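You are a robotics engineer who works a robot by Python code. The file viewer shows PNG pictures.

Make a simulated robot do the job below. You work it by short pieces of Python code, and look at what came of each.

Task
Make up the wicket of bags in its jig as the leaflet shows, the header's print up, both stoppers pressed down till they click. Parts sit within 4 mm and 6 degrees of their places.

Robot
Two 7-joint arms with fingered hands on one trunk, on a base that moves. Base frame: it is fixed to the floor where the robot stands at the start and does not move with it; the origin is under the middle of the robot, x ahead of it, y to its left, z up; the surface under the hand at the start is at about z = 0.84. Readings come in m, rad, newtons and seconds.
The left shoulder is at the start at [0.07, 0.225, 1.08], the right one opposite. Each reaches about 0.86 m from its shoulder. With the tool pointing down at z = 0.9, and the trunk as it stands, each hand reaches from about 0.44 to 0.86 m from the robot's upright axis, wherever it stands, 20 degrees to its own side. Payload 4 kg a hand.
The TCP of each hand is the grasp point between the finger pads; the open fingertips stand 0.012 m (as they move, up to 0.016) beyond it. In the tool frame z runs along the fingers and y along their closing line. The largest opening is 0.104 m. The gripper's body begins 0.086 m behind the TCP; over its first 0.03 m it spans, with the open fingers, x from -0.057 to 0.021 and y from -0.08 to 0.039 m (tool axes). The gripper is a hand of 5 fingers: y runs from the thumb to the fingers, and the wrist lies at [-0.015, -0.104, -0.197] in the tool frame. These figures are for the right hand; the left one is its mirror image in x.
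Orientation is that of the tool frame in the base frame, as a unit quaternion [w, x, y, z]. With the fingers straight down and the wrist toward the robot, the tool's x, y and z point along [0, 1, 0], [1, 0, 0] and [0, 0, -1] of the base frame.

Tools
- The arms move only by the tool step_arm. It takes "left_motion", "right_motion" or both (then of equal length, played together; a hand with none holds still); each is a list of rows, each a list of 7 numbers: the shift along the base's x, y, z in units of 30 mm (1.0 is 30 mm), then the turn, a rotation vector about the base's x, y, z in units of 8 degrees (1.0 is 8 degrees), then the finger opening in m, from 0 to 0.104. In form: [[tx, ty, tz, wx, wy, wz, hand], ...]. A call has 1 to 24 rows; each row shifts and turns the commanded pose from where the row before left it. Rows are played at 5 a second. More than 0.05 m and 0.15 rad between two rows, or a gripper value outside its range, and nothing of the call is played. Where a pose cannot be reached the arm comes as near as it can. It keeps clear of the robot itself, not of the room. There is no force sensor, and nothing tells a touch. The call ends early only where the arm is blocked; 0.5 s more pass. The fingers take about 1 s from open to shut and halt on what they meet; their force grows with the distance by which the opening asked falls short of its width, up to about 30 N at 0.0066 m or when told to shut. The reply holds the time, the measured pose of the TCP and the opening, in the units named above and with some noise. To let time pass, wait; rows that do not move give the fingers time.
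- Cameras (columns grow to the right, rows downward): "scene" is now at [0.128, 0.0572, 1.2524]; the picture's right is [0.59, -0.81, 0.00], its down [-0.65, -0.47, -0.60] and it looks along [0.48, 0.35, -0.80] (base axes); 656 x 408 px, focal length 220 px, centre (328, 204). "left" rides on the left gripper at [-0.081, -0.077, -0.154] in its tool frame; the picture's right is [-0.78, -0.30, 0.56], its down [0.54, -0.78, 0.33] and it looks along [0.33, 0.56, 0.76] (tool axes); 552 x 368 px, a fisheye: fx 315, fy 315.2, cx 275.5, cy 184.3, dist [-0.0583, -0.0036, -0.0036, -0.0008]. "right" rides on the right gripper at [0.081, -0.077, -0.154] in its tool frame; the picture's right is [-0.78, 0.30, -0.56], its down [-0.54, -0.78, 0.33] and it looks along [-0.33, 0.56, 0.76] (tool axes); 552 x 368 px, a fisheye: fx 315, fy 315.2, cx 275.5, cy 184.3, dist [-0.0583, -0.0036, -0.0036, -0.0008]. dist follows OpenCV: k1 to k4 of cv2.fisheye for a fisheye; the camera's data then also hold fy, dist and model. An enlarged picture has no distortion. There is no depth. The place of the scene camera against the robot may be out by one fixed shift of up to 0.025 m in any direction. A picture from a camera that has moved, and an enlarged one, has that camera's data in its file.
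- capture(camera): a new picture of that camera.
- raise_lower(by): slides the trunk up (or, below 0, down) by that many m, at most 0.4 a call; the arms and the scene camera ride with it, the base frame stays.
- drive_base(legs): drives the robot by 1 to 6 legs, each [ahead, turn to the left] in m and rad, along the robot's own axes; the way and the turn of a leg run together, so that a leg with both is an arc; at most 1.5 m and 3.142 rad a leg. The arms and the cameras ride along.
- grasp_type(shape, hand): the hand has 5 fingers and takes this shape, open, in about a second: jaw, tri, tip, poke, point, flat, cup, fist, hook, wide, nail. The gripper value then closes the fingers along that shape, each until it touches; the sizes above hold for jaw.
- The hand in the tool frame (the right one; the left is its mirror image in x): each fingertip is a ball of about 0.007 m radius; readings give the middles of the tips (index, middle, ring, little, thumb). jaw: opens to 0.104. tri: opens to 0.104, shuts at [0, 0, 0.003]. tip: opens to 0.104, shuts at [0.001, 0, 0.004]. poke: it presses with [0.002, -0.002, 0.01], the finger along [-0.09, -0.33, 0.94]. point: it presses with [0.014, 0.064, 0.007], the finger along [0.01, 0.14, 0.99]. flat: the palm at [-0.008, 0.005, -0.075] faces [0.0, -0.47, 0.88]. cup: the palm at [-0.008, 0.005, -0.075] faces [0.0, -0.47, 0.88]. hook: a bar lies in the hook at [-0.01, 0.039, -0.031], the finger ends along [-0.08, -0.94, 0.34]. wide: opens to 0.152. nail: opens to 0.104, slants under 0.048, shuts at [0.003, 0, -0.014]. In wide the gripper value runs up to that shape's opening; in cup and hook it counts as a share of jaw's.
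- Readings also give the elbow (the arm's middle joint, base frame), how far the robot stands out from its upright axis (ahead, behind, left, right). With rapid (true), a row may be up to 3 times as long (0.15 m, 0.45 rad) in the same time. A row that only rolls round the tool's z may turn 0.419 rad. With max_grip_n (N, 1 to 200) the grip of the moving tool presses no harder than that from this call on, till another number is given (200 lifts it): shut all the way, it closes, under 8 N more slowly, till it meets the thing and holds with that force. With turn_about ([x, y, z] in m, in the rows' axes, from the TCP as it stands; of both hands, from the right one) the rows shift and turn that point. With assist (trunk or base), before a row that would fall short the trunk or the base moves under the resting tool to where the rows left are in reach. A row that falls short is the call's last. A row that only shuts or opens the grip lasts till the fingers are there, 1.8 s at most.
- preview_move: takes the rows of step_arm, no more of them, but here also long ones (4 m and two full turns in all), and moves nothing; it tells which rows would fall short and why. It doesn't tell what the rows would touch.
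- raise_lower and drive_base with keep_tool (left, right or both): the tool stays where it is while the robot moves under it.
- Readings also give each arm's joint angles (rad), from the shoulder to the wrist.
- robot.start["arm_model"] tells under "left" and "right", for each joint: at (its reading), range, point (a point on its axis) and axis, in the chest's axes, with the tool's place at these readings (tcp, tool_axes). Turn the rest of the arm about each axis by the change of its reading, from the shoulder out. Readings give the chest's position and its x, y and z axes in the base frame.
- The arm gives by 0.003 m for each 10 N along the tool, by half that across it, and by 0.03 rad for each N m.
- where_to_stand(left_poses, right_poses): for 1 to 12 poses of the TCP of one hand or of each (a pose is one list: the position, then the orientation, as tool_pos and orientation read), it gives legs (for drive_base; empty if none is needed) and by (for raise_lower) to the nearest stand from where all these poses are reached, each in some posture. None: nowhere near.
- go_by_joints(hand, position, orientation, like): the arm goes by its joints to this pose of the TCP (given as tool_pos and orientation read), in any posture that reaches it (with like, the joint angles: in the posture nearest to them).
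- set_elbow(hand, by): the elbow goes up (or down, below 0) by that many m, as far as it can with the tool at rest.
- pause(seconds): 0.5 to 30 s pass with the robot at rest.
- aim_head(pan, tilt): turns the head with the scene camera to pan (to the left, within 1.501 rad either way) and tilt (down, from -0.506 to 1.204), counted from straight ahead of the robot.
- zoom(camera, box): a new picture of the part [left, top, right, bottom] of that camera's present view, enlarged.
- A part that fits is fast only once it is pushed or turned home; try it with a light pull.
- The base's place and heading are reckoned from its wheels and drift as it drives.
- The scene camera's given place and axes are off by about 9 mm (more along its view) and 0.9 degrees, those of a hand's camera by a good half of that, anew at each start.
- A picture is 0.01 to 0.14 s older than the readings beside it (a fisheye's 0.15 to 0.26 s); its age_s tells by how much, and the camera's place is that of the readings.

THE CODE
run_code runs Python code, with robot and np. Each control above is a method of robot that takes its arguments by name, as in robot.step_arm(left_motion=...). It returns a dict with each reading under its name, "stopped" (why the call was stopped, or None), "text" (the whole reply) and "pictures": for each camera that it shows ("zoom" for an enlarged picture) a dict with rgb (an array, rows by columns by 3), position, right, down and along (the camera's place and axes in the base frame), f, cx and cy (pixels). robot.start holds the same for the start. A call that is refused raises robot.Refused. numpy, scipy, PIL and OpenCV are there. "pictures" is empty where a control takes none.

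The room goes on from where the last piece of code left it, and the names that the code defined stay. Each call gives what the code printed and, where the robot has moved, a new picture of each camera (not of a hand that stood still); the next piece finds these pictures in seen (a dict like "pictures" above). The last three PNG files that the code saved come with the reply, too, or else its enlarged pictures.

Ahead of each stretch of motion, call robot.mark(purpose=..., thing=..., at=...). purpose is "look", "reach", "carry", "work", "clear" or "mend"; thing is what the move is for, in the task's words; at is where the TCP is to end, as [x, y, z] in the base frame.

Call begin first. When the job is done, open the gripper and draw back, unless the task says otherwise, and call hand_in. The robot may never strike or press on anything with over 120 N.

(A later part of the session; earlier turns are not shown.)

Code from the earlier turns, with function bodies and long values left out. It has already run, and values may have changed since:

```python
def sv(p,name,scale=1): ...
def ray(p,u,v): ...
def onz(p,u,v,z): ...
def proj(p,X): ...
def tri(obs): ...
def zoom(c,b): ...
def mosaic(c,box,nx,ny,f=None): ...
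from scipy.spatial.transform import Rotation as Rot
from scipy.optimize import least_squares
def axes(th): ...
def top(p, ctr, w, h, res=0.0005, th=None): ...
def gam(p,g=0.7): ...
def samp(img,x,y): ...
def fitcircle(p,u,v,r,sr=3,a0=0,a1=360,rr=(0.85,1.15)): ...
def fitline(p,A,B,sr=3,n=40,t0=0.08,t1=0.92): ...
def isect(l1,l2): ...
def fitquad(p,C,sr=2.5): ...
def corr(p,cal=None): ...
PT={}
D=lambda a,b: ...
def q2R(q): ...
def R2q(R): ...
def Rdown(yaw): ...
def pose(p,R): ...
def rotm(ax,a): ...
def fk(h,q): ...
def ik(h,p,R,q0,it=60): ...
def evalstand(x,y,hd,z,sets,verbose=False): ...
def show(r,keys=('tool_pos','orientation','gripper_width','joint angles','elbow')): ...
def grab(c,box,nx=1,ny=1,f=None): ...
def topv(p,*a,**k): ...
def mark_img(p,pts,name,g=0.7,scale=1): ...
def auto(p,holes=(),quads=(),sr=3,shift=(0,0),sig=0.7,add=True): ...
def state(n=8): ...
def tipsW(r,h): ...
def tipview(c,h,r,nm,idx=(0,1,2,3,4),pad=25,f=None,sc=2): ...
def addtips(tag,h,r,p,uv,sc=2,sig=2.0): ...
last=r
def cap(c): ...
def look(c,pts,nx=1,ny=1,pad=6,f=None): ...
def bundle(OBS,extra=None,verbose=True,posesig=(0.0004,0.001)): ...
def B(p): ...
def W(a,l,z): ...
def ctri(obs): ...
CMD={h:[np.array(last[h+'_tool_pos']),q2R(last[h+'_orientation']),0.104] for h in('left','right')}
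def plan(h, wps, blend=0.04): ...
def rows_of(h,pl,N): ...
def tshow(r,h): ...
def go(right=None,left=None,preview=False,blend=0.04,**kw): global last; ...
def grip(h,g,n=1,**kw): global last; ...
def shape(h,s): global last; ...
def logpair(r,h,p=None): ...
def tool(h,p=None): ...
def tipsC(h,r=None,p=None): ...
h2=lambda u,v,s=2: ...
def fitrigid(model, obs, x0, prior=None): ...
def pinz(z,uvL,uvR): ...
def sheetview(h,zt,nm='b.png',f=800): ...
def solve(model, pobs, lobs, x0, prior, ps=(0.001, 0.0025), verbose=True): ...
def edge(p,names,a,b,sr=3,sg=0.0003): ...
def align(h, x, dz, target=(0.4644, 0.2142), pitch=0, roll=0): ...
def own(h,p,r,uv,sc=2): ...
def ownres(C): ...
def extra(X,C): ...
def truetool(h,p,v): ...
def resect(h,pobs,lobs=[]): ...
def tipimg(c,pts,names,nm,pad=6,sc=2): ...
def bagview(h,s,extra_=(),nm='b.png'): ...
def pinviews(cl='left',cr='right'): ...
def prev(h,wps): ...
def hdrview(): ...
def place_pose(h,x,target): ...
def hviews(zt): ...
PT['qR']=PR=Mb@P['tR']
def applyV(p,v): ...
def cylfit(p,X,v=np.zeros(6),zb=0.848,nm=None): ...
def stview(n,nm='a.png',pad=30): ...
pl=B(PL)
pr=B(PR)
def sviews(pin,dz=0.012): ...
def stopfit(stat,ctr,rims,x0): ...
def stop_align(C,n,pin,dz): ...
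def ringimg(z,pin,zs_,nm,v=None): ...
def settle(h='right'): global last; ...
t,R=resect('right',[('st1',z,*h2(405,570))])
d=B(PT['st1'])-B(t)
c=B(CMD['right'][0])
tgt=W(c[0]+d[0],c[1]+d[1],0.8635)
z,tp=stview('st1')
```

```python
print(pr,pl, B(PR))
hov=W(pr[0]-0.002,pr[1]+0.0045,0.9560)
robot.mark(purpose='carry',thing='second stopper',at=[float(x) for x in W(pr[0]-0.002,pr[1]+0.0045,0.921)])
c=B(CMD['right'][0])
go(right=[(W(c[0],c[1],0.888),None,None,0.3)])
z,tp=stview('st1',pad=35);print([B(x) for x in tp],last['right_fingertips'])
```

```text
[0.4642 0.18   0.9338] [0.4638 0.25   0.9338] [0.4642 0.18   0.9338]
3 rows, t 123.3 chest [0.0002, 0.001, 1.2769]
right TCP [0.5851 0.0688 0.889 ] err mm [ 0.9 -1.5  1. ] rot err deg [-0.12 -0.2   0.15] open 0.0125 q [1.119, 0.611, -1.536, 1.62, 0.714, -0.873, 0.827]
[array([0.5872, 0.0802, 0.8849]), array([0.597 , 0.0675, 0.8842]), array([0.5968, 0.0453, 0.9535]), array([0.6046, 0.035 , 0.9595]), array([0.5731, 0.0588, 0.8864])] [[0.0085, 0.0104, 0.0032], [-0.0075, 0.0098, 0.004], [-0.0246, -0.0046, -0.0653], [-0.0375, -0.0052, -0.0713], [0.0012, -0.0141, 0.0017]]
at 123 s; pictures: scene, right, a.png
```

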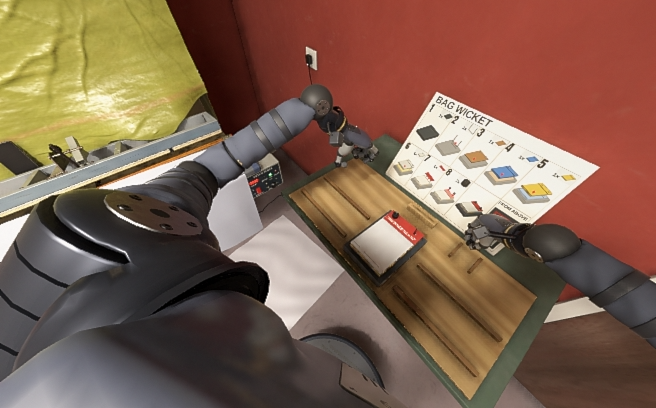

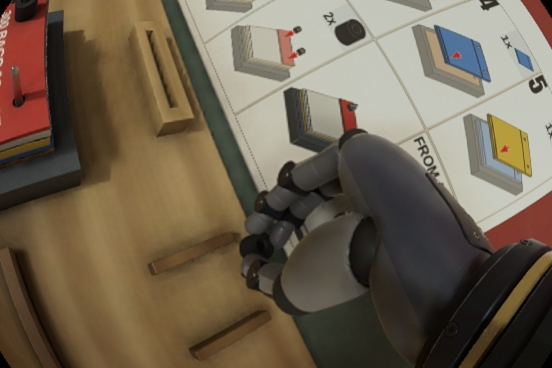

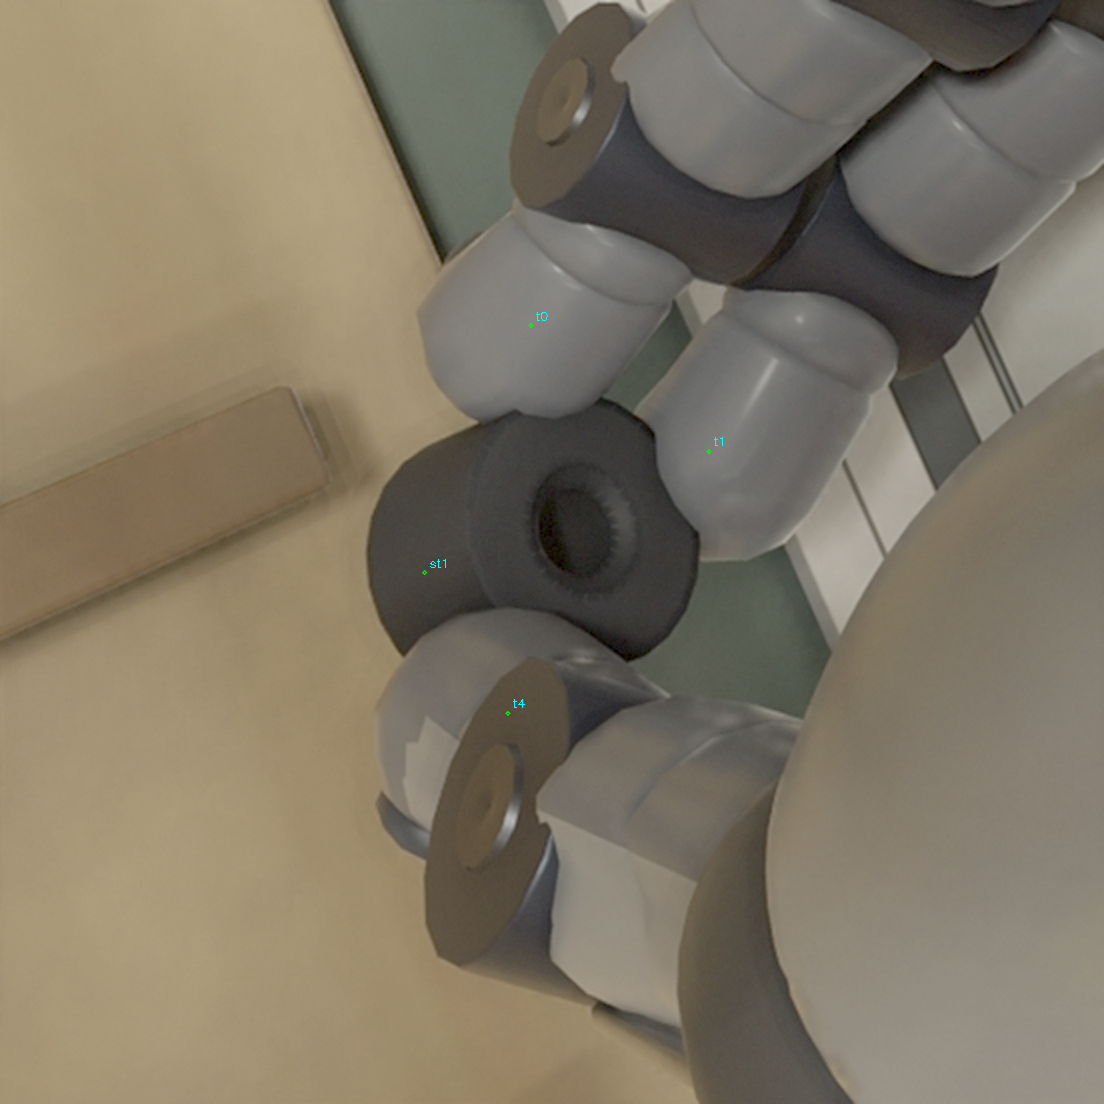

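```python
go(right=[(W(0.555,0.098,0.945),None,None,1.0),(W(0.485,0.163,0.968),None,None,1.0),(hov,None,None,0.5)])
settle()
zr,zl,zs=sviews(PR,0.014)
```

```text
8 rows, t 125.3 chest [0.0001, 0.001, 1.2775]
right TCP [0.4629 0.184  0.9565] err mm [ 0.7 -0.5  0.5] rot err deg [-0.12 -0.2   0.15] open 0.0125 q [1.178, 0.323, -1.529, 1.836, 0.606, -1.297, 1.15]
right TCP [0.4613 0.1833 0.9583] err mm [-0.8 -1.2  2.3] rot err deg [-0.12 -0.2   0.15] open 0.0125 q [1.178, 0.325, -1.527, 1.841, 0.606, -1.297, 1.152]
[[0.0085, 0.0104, 0.0032], [-0.0075, 0.0098, 0.004], [-0.0246, -0.0046, -0.0653], [-0.0375, -0.0052, -0.0713], [0.0012, -0.0141, 0.0017]]
at 126 s; pictures: scene, right, a.png, b.png, c.png
```

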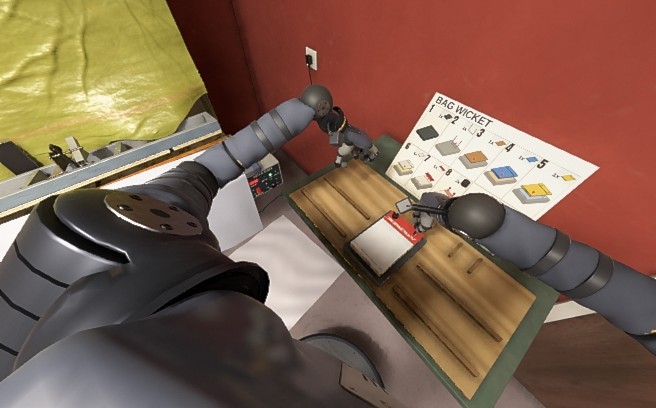

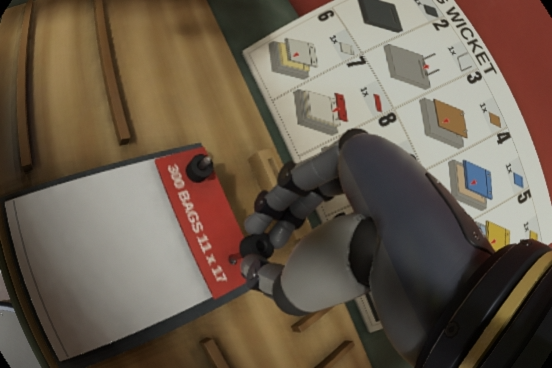

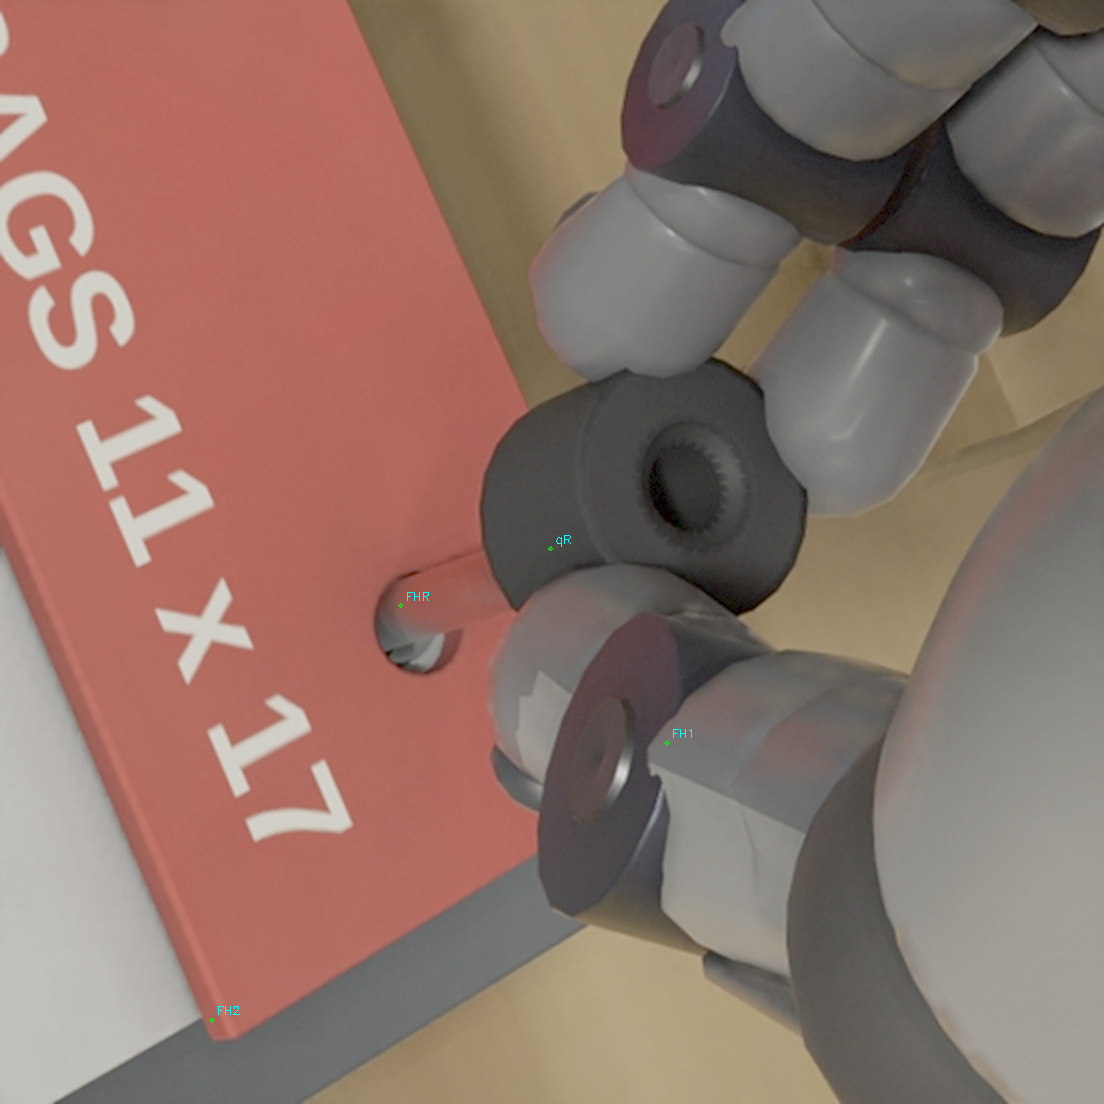

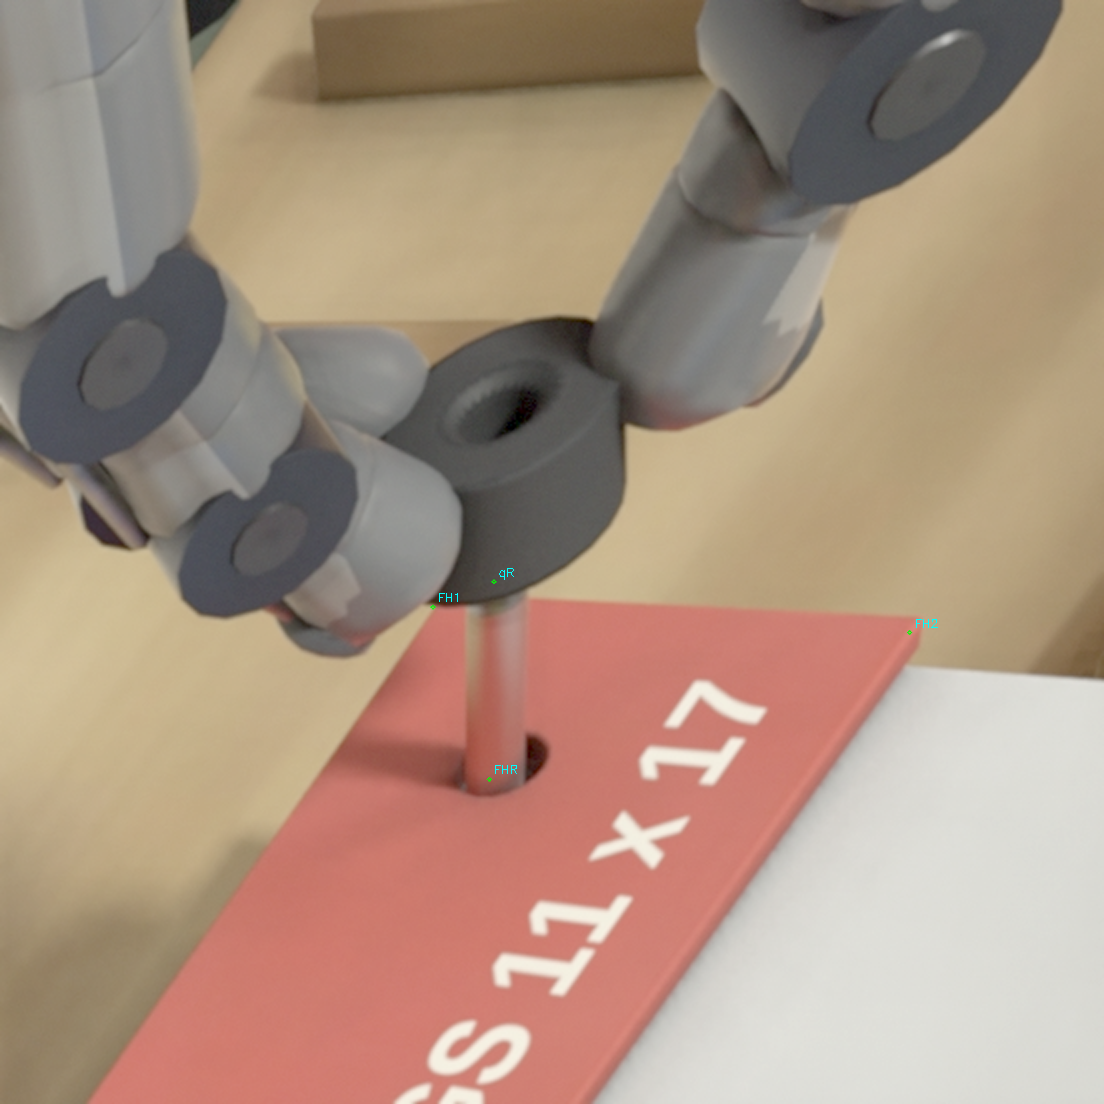

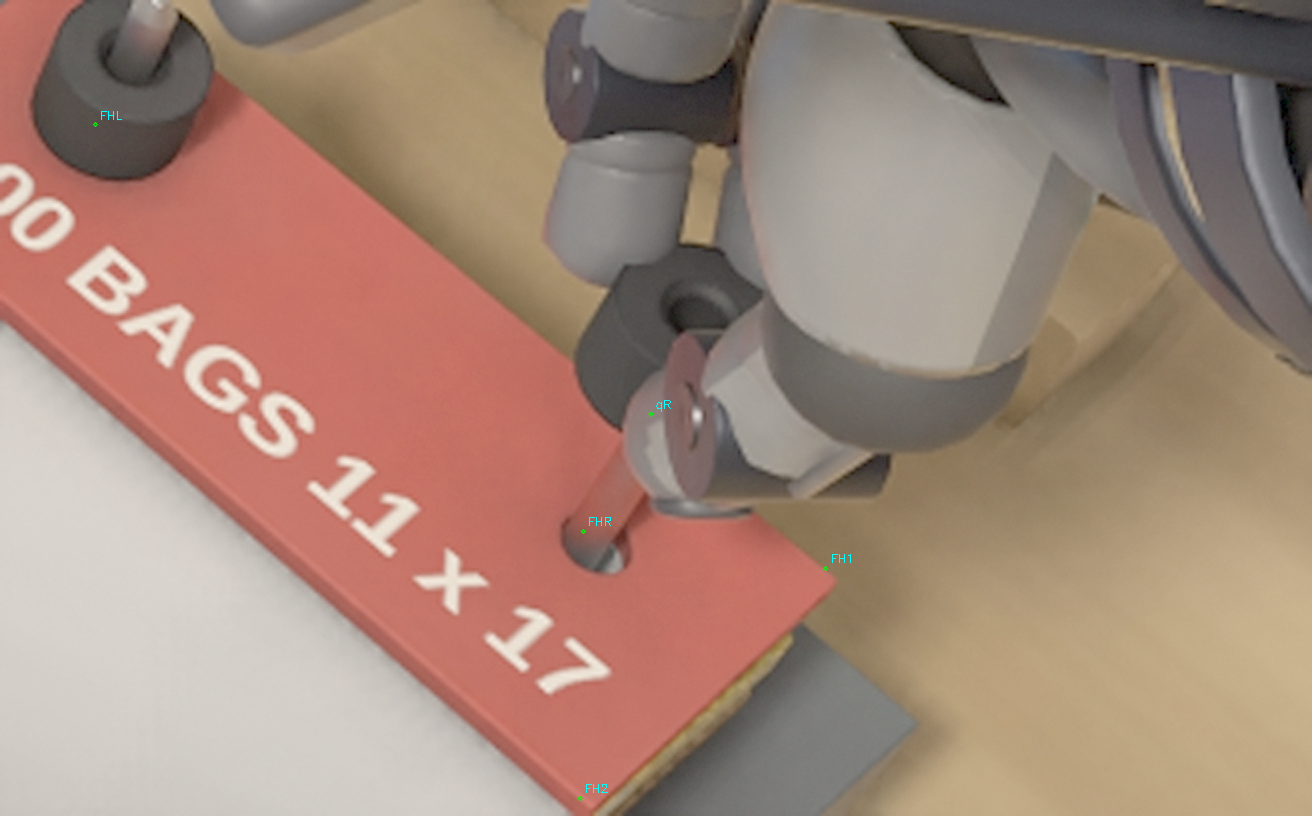

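```python
for n in ['jig0','jig1','jig2','jig3','FH0','FH1','FH2','FH3','FHL','FHR','qL','qR']: print(n,B(PT[n]))
print(np.array(proj(corr(zs),PT['jig1']))*2,np.array(proj(corr(zs),PT['jig2']))*2,np.array(proj(corr(zs),PT['jig0']))*2,np.array(proj(corr(zs),PT['jig3']))*2)
```

```text
jig0 [0.4974 0.2849 0.8757]
jig1 [0.4976 0.1452 0.8757]
jig2 [0.3029 0.1452 0.8756]
jig3 [0.3029 0.2851 0.8756]
FH0 [0.4803 0.2698 0.9075]
FH1 [0.4828 0.1598 0.9076]
FH2 [0.4388 0.1588 0.9075]
FH3 [0.4363 0.2688 0.9075]
FHL [0.4638 0.2494 0.9075]
FHR [0.4653 0.1794 0.9075]
qL [0.4638 0.25   0.9338]
qR [0.4642 0.18   0.9338]
[910.044  719.7057] [-263.2892 1785.9845] [ -3.4191 -58.9892] [-1161.6425   800.7529]
at 126 s; pictures: none, as the robot has not moved
```

```python
def jointfit(fixed,hdr,pinl,ctr,rims,x0,pin0):
    # all picture points in x2 coords; board coords throughout
    pics=[];
    def pid(p):
        for i,q in enumerate(pics):
            if q is p: return i
        pics.append(p);return len(pics)-1
    def R_(p,u,v):
        c,d=ray(corr(p),*h2(u,v));return pid(p),B(c),B(d)
    F=[(B(PT[n]),R_(p,u,v)) for n,p,u,v in fixed]
    H=[(B(PT[n]),R_(p,u,v)) for n,p,u,v in hdr]
    L=[R_(p,u,v) for p,u,v in pinl];Cc=[R_(p,u,v) for p,u,v in ctr];Rm=[(hh,R_(p,u,v)) for p,hh,LL in rims for u,v in LL]
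    hc=(B(PT['FHL'])+B(PT['FHR']))/2
    def un(x):
        n=np.array([x[3],x[4],1.]);pn=np.array([x[7],x[8],1.])
        return x[:3],n/np.linalg.norm(n),np.array([x[5],x[6],0.9338]),pn/np.linalg.norm(pn)
    def res(x):
        C,n,P,pn=un(x);V=x[13:].reshape(-1,6);Rv=Rot.from_rotvec(V[:,3:]).as_matrix();out=[]
        r=lambda o:(o[1]+V[o[0],:3],Rv[o[0]]@o[2])
        Rh=Rot.from_rotvec([0,0,x[12]]).as_matrix()
        for X,o in F: c,d=r(o);out+=list(np.cross(X-c,d)/0.0003)
        for X,o in H: c,d=r(o);out+=list(np.cross(hc+x[9:12]+Rh@(X-hc)-c,d)/0.0003)
        for o in L: c,d=r(o);m=np.cross(d,pn);out.append((P-c)@m/np.linalg.norm(m)/0.00015)
        for o in Cc: c,d=r(o);out+=list(np.cross(C-c,d)/0.0002)
        for hh,o in Rm:
            c,d=r(o);cc=C-hh*n;X=c+d*((cc-c)@n)/(d@n);out.append((np.linalg.norm(X-cc)-0.0089)/0.0003)
        return np.r_[out,x[3:5]/0.3,(x[5:7]-pin0[:2])/0.003,x[7:9]/0.03,x[9:11]/0.002,x[11]/0.0004,x[12]/0.03,(V/np.array([0.001]*3+[0.0025]*3)).ravel()]
    s=least_squares(res,np.r_[x0,0,0,pin0[:2],0,0,0,0,0,0,np.zeros(6*len(pics))],x_scale=0.001,loss='soft_l1',f_scale=2)
    C,n,P,pn=un(s.x);sd=np.sqrt(np.diag(np.linalg.inv(s.jac.T@s.jac)))
    print('stopper top',C,'bottom',C-0.013*n,'tilt',np.degrees(s.x[3:5]).round(1),'sd',(sd[:3]*1000).round(1),np.degrees(sd[3:5]).round(1))
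    print('pin tip',P,'tilt',np.degrees(s.x[7:9]).round(1),'sd',(sd[5:7]*1000).round(1),np.degrees(sd[7:9]).round(1))
    print('header shift mm',(1000*s.x[9:12]).round(1),'yaw',np.degrees(s.x[12]).round(2))
    for p,v in zip(pics,s.x[13:].reshape(-1,6)): print(p['cam'],(1000*v[:3]).round(1),np.degrees(v[3:]).round(2))
    print('res',s.fun[:-10-6*len(pics)].round(1))
    return C,n,P,pn
C,n,P,pn=jointfit([('jig1',zs,916,722)],
 [('FH2',zr,232,1033),('FH2',zl,918,618),('FH2',zs,590,808),('FH1',zs,833,578),('FHR',zr,418,622),('FHR',zl,504,763),('FHR',zs,596,542)],
 [(zr,429,602.5),(zr,497.5,579),(zl,498,610),(zl,496,780),(zs,589,545),(zs,632,470)],
 [(zr,695,487),(zl,502,404),(zs,695,307)],
 [(zr,0,[(580,480),(806,515),(712,358),(740,611),(785,575)]),(zr,.013,[(482,510),(503,438),(512,603)]),
  (zl,0,[(400,415),(450,355),(520,323),(565,318),(560,455),(480,489)]),(zl,.013,[(622,500),(590,550),(520,592),(450,603)])],
 np.array([0.4635,0.181,0.955]),pr)
```

```text
stopper top [0.4627 0.1816 0.9545] bottom [0.4627 0.1812 0.9415] tilt [0.1 1.6] sd [0.5 0.3 0.5] [1.1 1.1]
pin tip [0.4648 0.1793 0.9338] tilt [-1.9  1.1] sd [0.5 0.4] [0.7 0.6]
header shift mm [-0.  -1.2 -0.1] yaw 0.0
scene [ 0.  -0.3 -0.1] [ 0.08  0.01 -0.01]
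right [-0.7  0.7 -0.3] [-0.11  0.05  0.01]
left [-0.1  1.   0.8] [ 0.05 -0.    0.01]
res [-0.2 -0.3 -0.2  0.  -0.3  0.1  0.2 -1.   1.   0.4  0.3  0.3  0.7  1.1  0.7 -0.7  0.4 -0.4 -0.6 -0.1 -0.2 -0.5  0.  -0.4  1.6  0.8 -0.4 -0.3 -1.3
 -0.6 -1.5  0.3 -1.1 -0.  -0.4  0.4  2.1 -0.3  1.6 -0.9  0.2 -0.6  0.   0.2  0.   0.1  0.3 -2.   0.2 -0.2 -0.8  0.3  0.2 -0.8 -0.  -0.2 -0.7]
at 126 s; pictures: none, as the robot has not moved
```

```python
b=C-0.013*n;d=P-b;c=B(CMD['right'][0])
go(right=[(W(c[0]+d[0],c[1]+d[1],c[2]+d[2]+0.002),None,None,0.3)])
settle()
zr,zl,zs=sviews(PR,0.008)
```

```text
2 rows, t 126.7 chest [0.0001, 0.0011, 1.2775]
right TCP [0.4639 0.1805 0.9515] err mm [-0.4 -2.1  1.2] rot err deg [-0.12 -0.2   0.15] open 0.0129 q [1.168, 0.332, -1.532, 1.833, 0.595, -1.281, 1.147]
right TCP [0.4637 0.1809 0.9516] err mm [-0.6 -1.7  1.3] rot err deg [-0.12 -0.2   0.15] open 0.0129 q [1.168, 0.33, -1.531, 1.831, 0.595, -1.281, 1.147]
[[0.0089, 0.0107, 0.0035], [-0.0089, 0.01, 0.0032], [-0.0246, -0.0046, -0.0653], [-0.0375, -0.0052, -0.0713], [0.0012, -0.0141, 0.0017]]
at 127 s; pictures: scene, right, a.png, b.png, c.png
```

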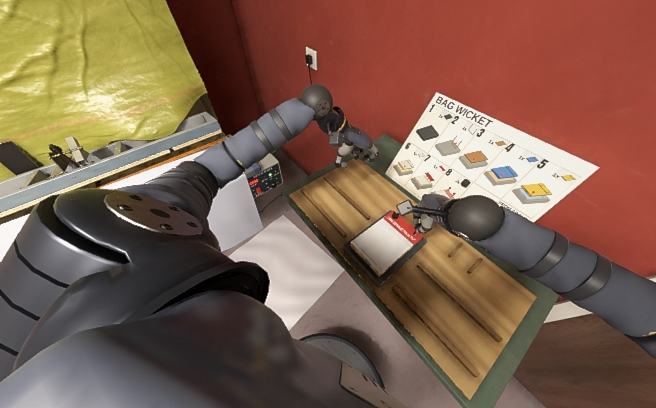

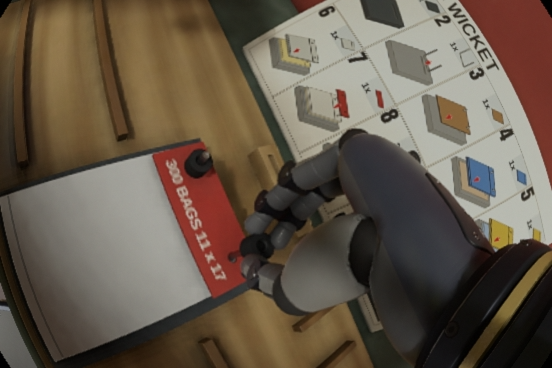

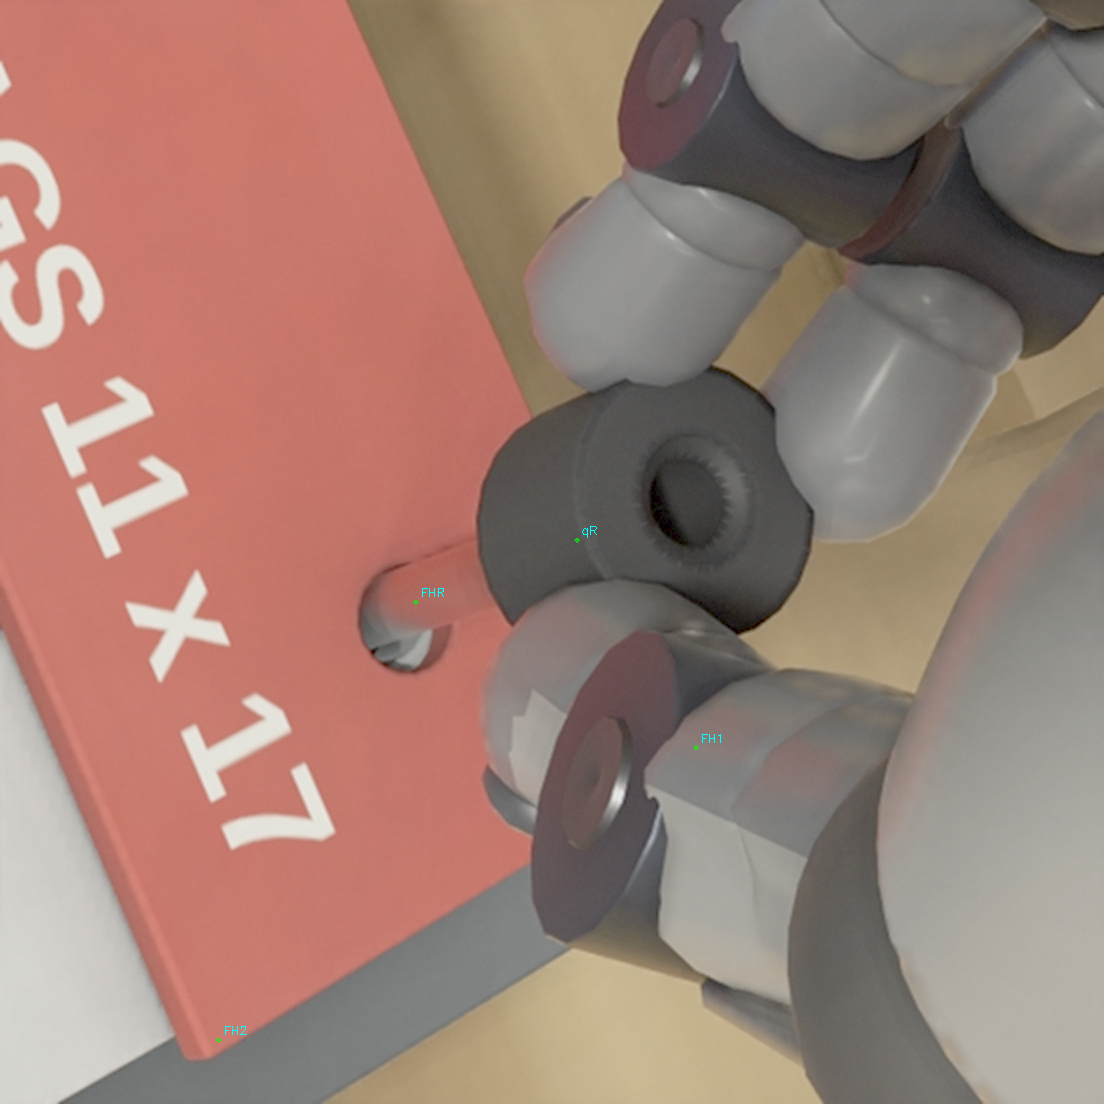

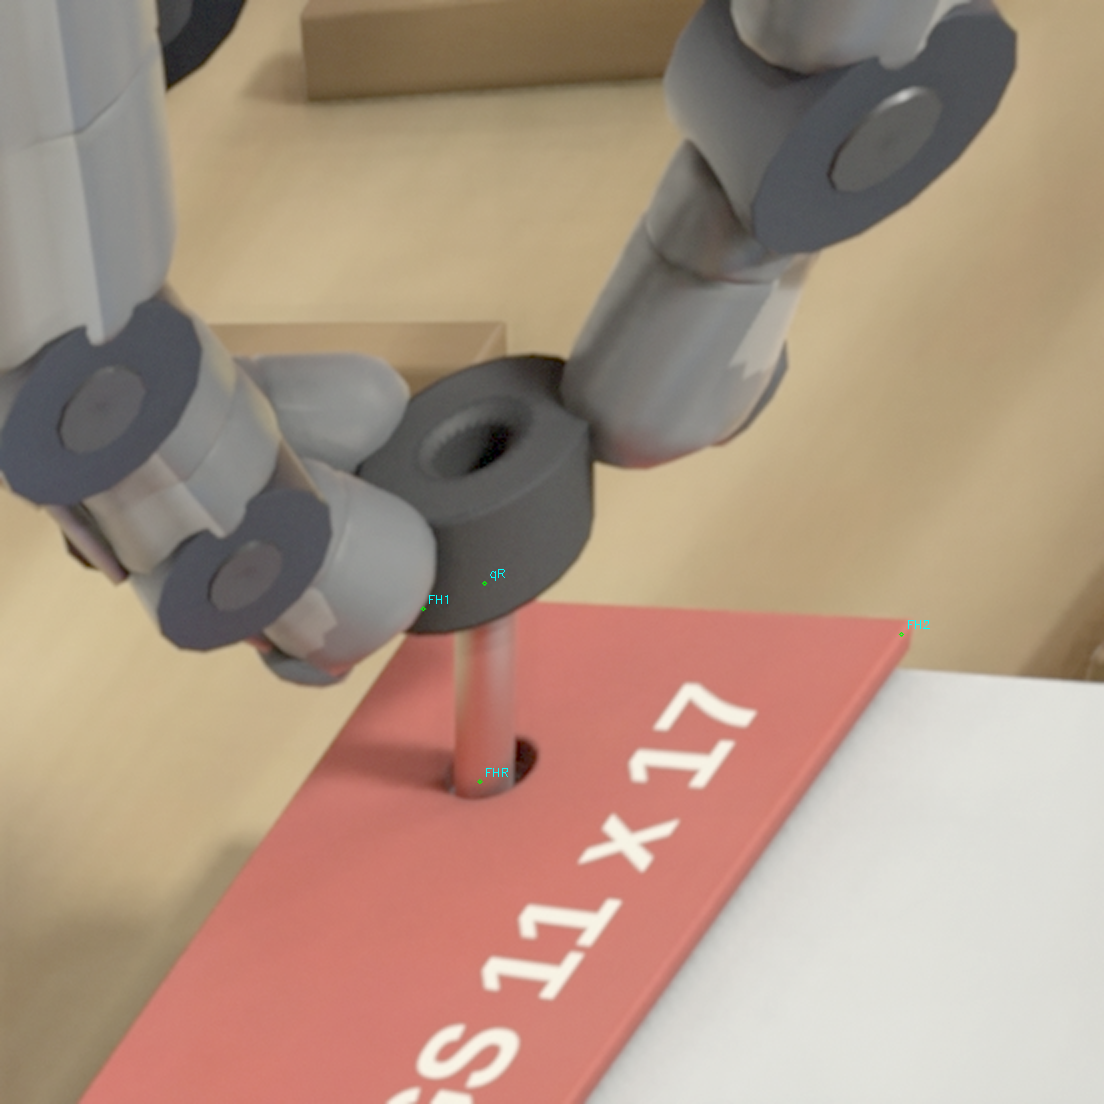

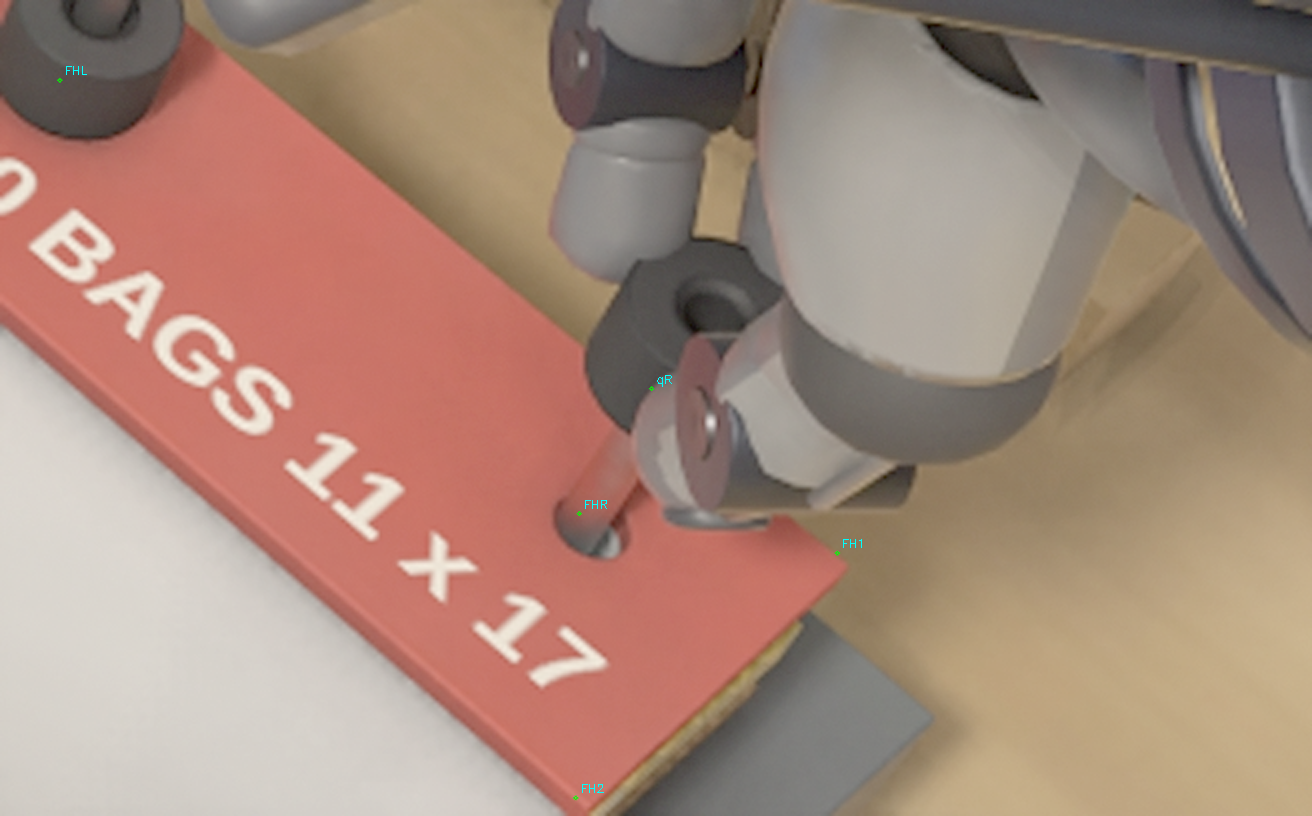

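```python
c=B(CMD['right'][0])
go(right=[(W(c[0]-0.0004,c[1],c[2]-0.002),None,None,0.15),(W(c[0]-0.0004,c[1],c[2]-0.016),None,None,0.12)],blend=0.002)
settle()
zr,zl,zs=sviews(PR,0.002)
```

```text
2 rows, t 127.9 chest [0.0002, 0.0011, 1.2775]
right TCP [0.4639 0.1811 0.933 ] err mm [-0.  -1.5 -1.3] rot err deg [-0.12 -0.2   0.15] open 0.0129 q [1.138, 0.328, -1.546, 1.812, 0.56, -1.257, 1.15]
right TCP [0.4638 0.1809 0.933 ] err mm [-0.  -1.7 -1.3] rot err deg [-0.12 -0.2   0.15] open 0.0129 q [1.138, 0.33, -1.546, 1.812, 0.56, -1.257, 1.15]
[[0.0089, 0.0107, 0.0035], [-0.0089, 0.01, 0.0032], [-0.0246, -0.0046, -0.0653], [-0.0375, -0.0052, -0.0713], [0.0012, -0.0141, 0.0017]]
at 128 s; pictures: scene, right, a.png, b.png, c.png
```

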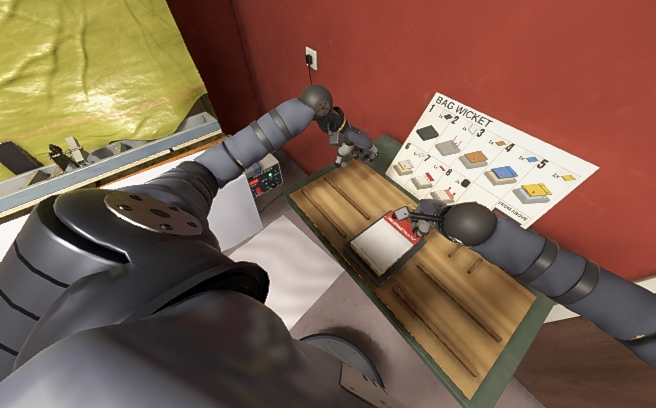

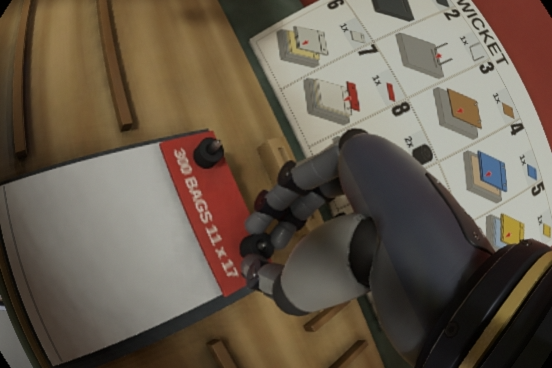

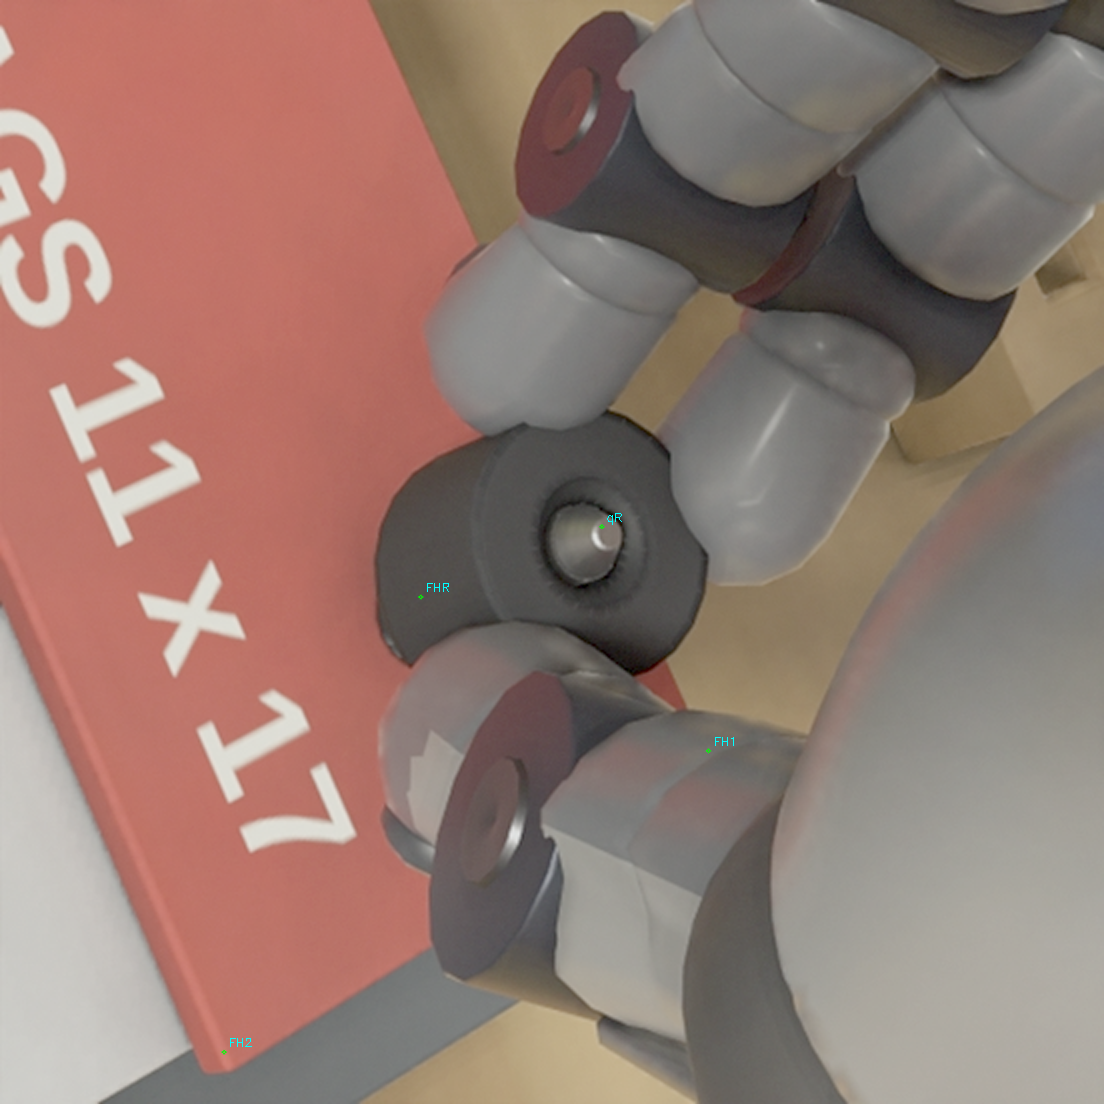

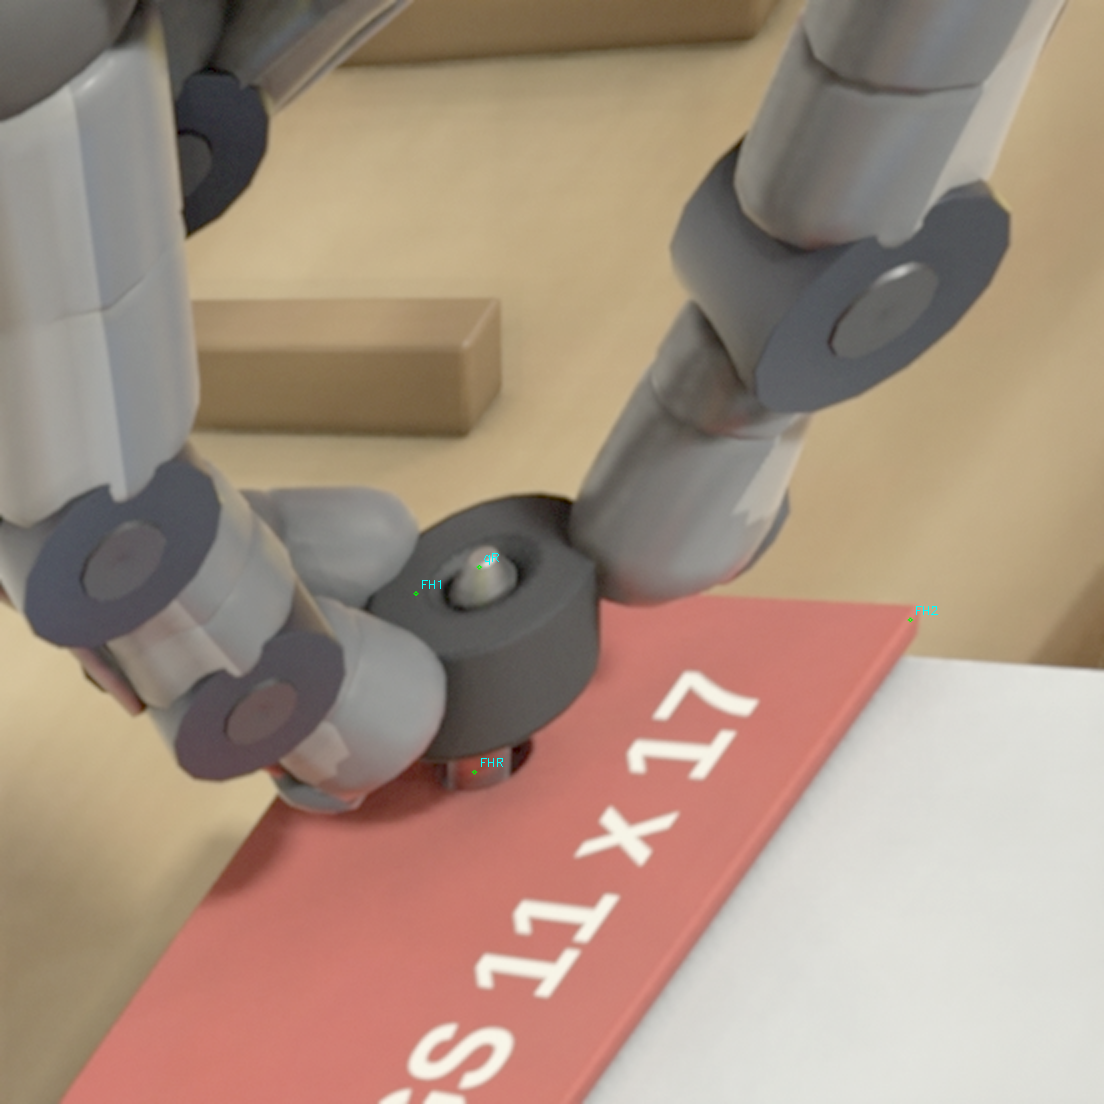

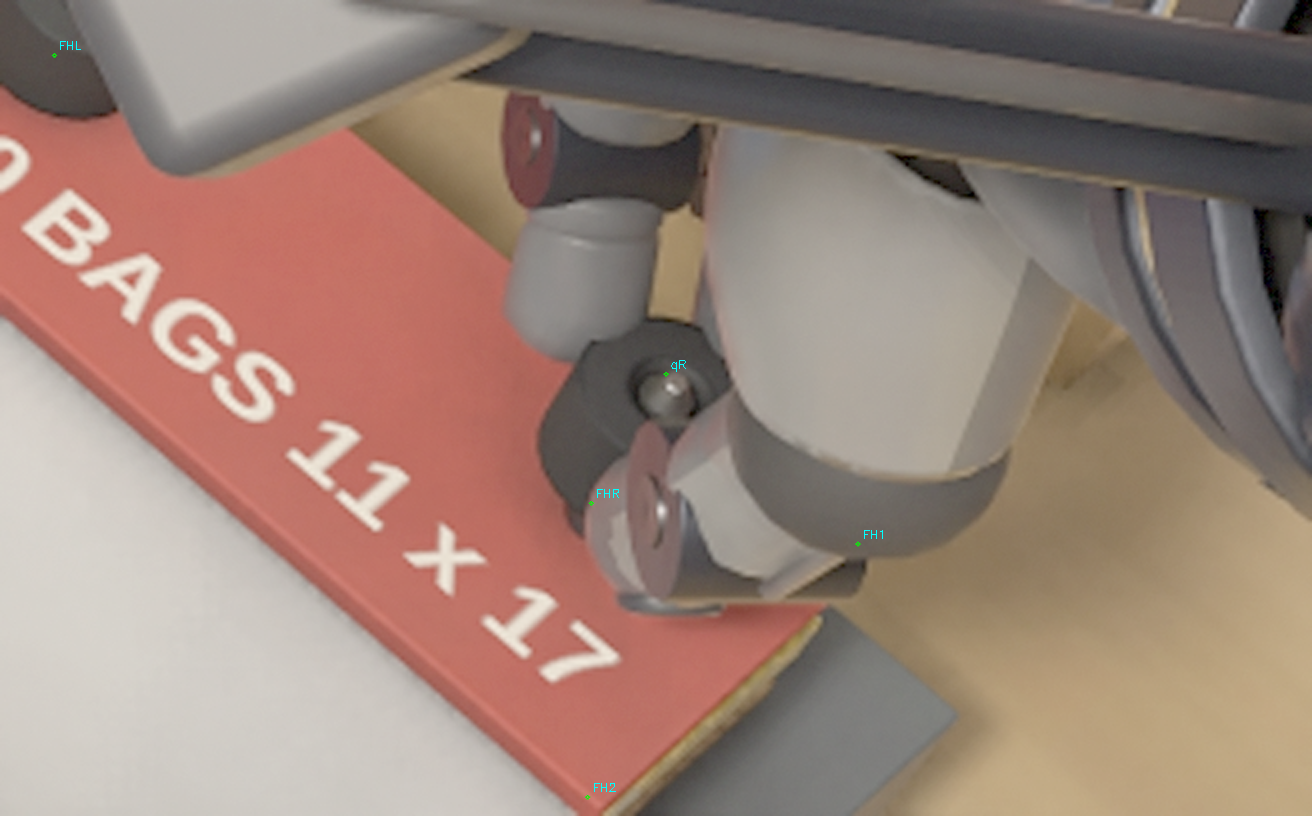

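```python
c=B(CMD['right'][0]);zseat2=c[2]-0.0115;print(zseat2)
robot.mark(purpose='work',thing='second stopper',at=[float(x) for x in W(c[0],c[1],zseat2)])
go(right=[(W(c[0],c[1],zseat2),None,None,0.15),(W(c[0],c[1],zseat2-0.008),None,None,0.06)],blend=0.002,max_grip_n=25)
settle()
zr,zl,zs=sviews(PR,-0.004)
```

```text
0.9227645861736947
3 rows, t 129.5 chest [-0.0005, -0.0008, 1.2782]
right TCP [0.4634 0.1808 0.9217] err mm [-0.5 -1.8  6.9] rot err deg [ 0.12 -0.47 -0.07] open 0.0112 q [1.112, 0.325, -1.557, 1.789, 0.527, -1.23, 1.152]
right TCP [0.4651 0.1782 0.9215] err mm [ 1.2 -4.4  6.7] rot err deg [-0.05 -0.77 -0.21] open 0.0089 q [1.112, 0.328, -1.557, 1.789, 0.525, -1.234, 1.152]
[[0.0126, 0.0099, 0.0042], [-0.0092, 0.008, 0.0023], [-0.0249, -0.004, -0.0653], [-0.0375, -0.0052, -0.0713], [0.0016, -0.0131, 0.0013]]
at 130 s; pictures: scene, right, a.png, b.png, c.png
```

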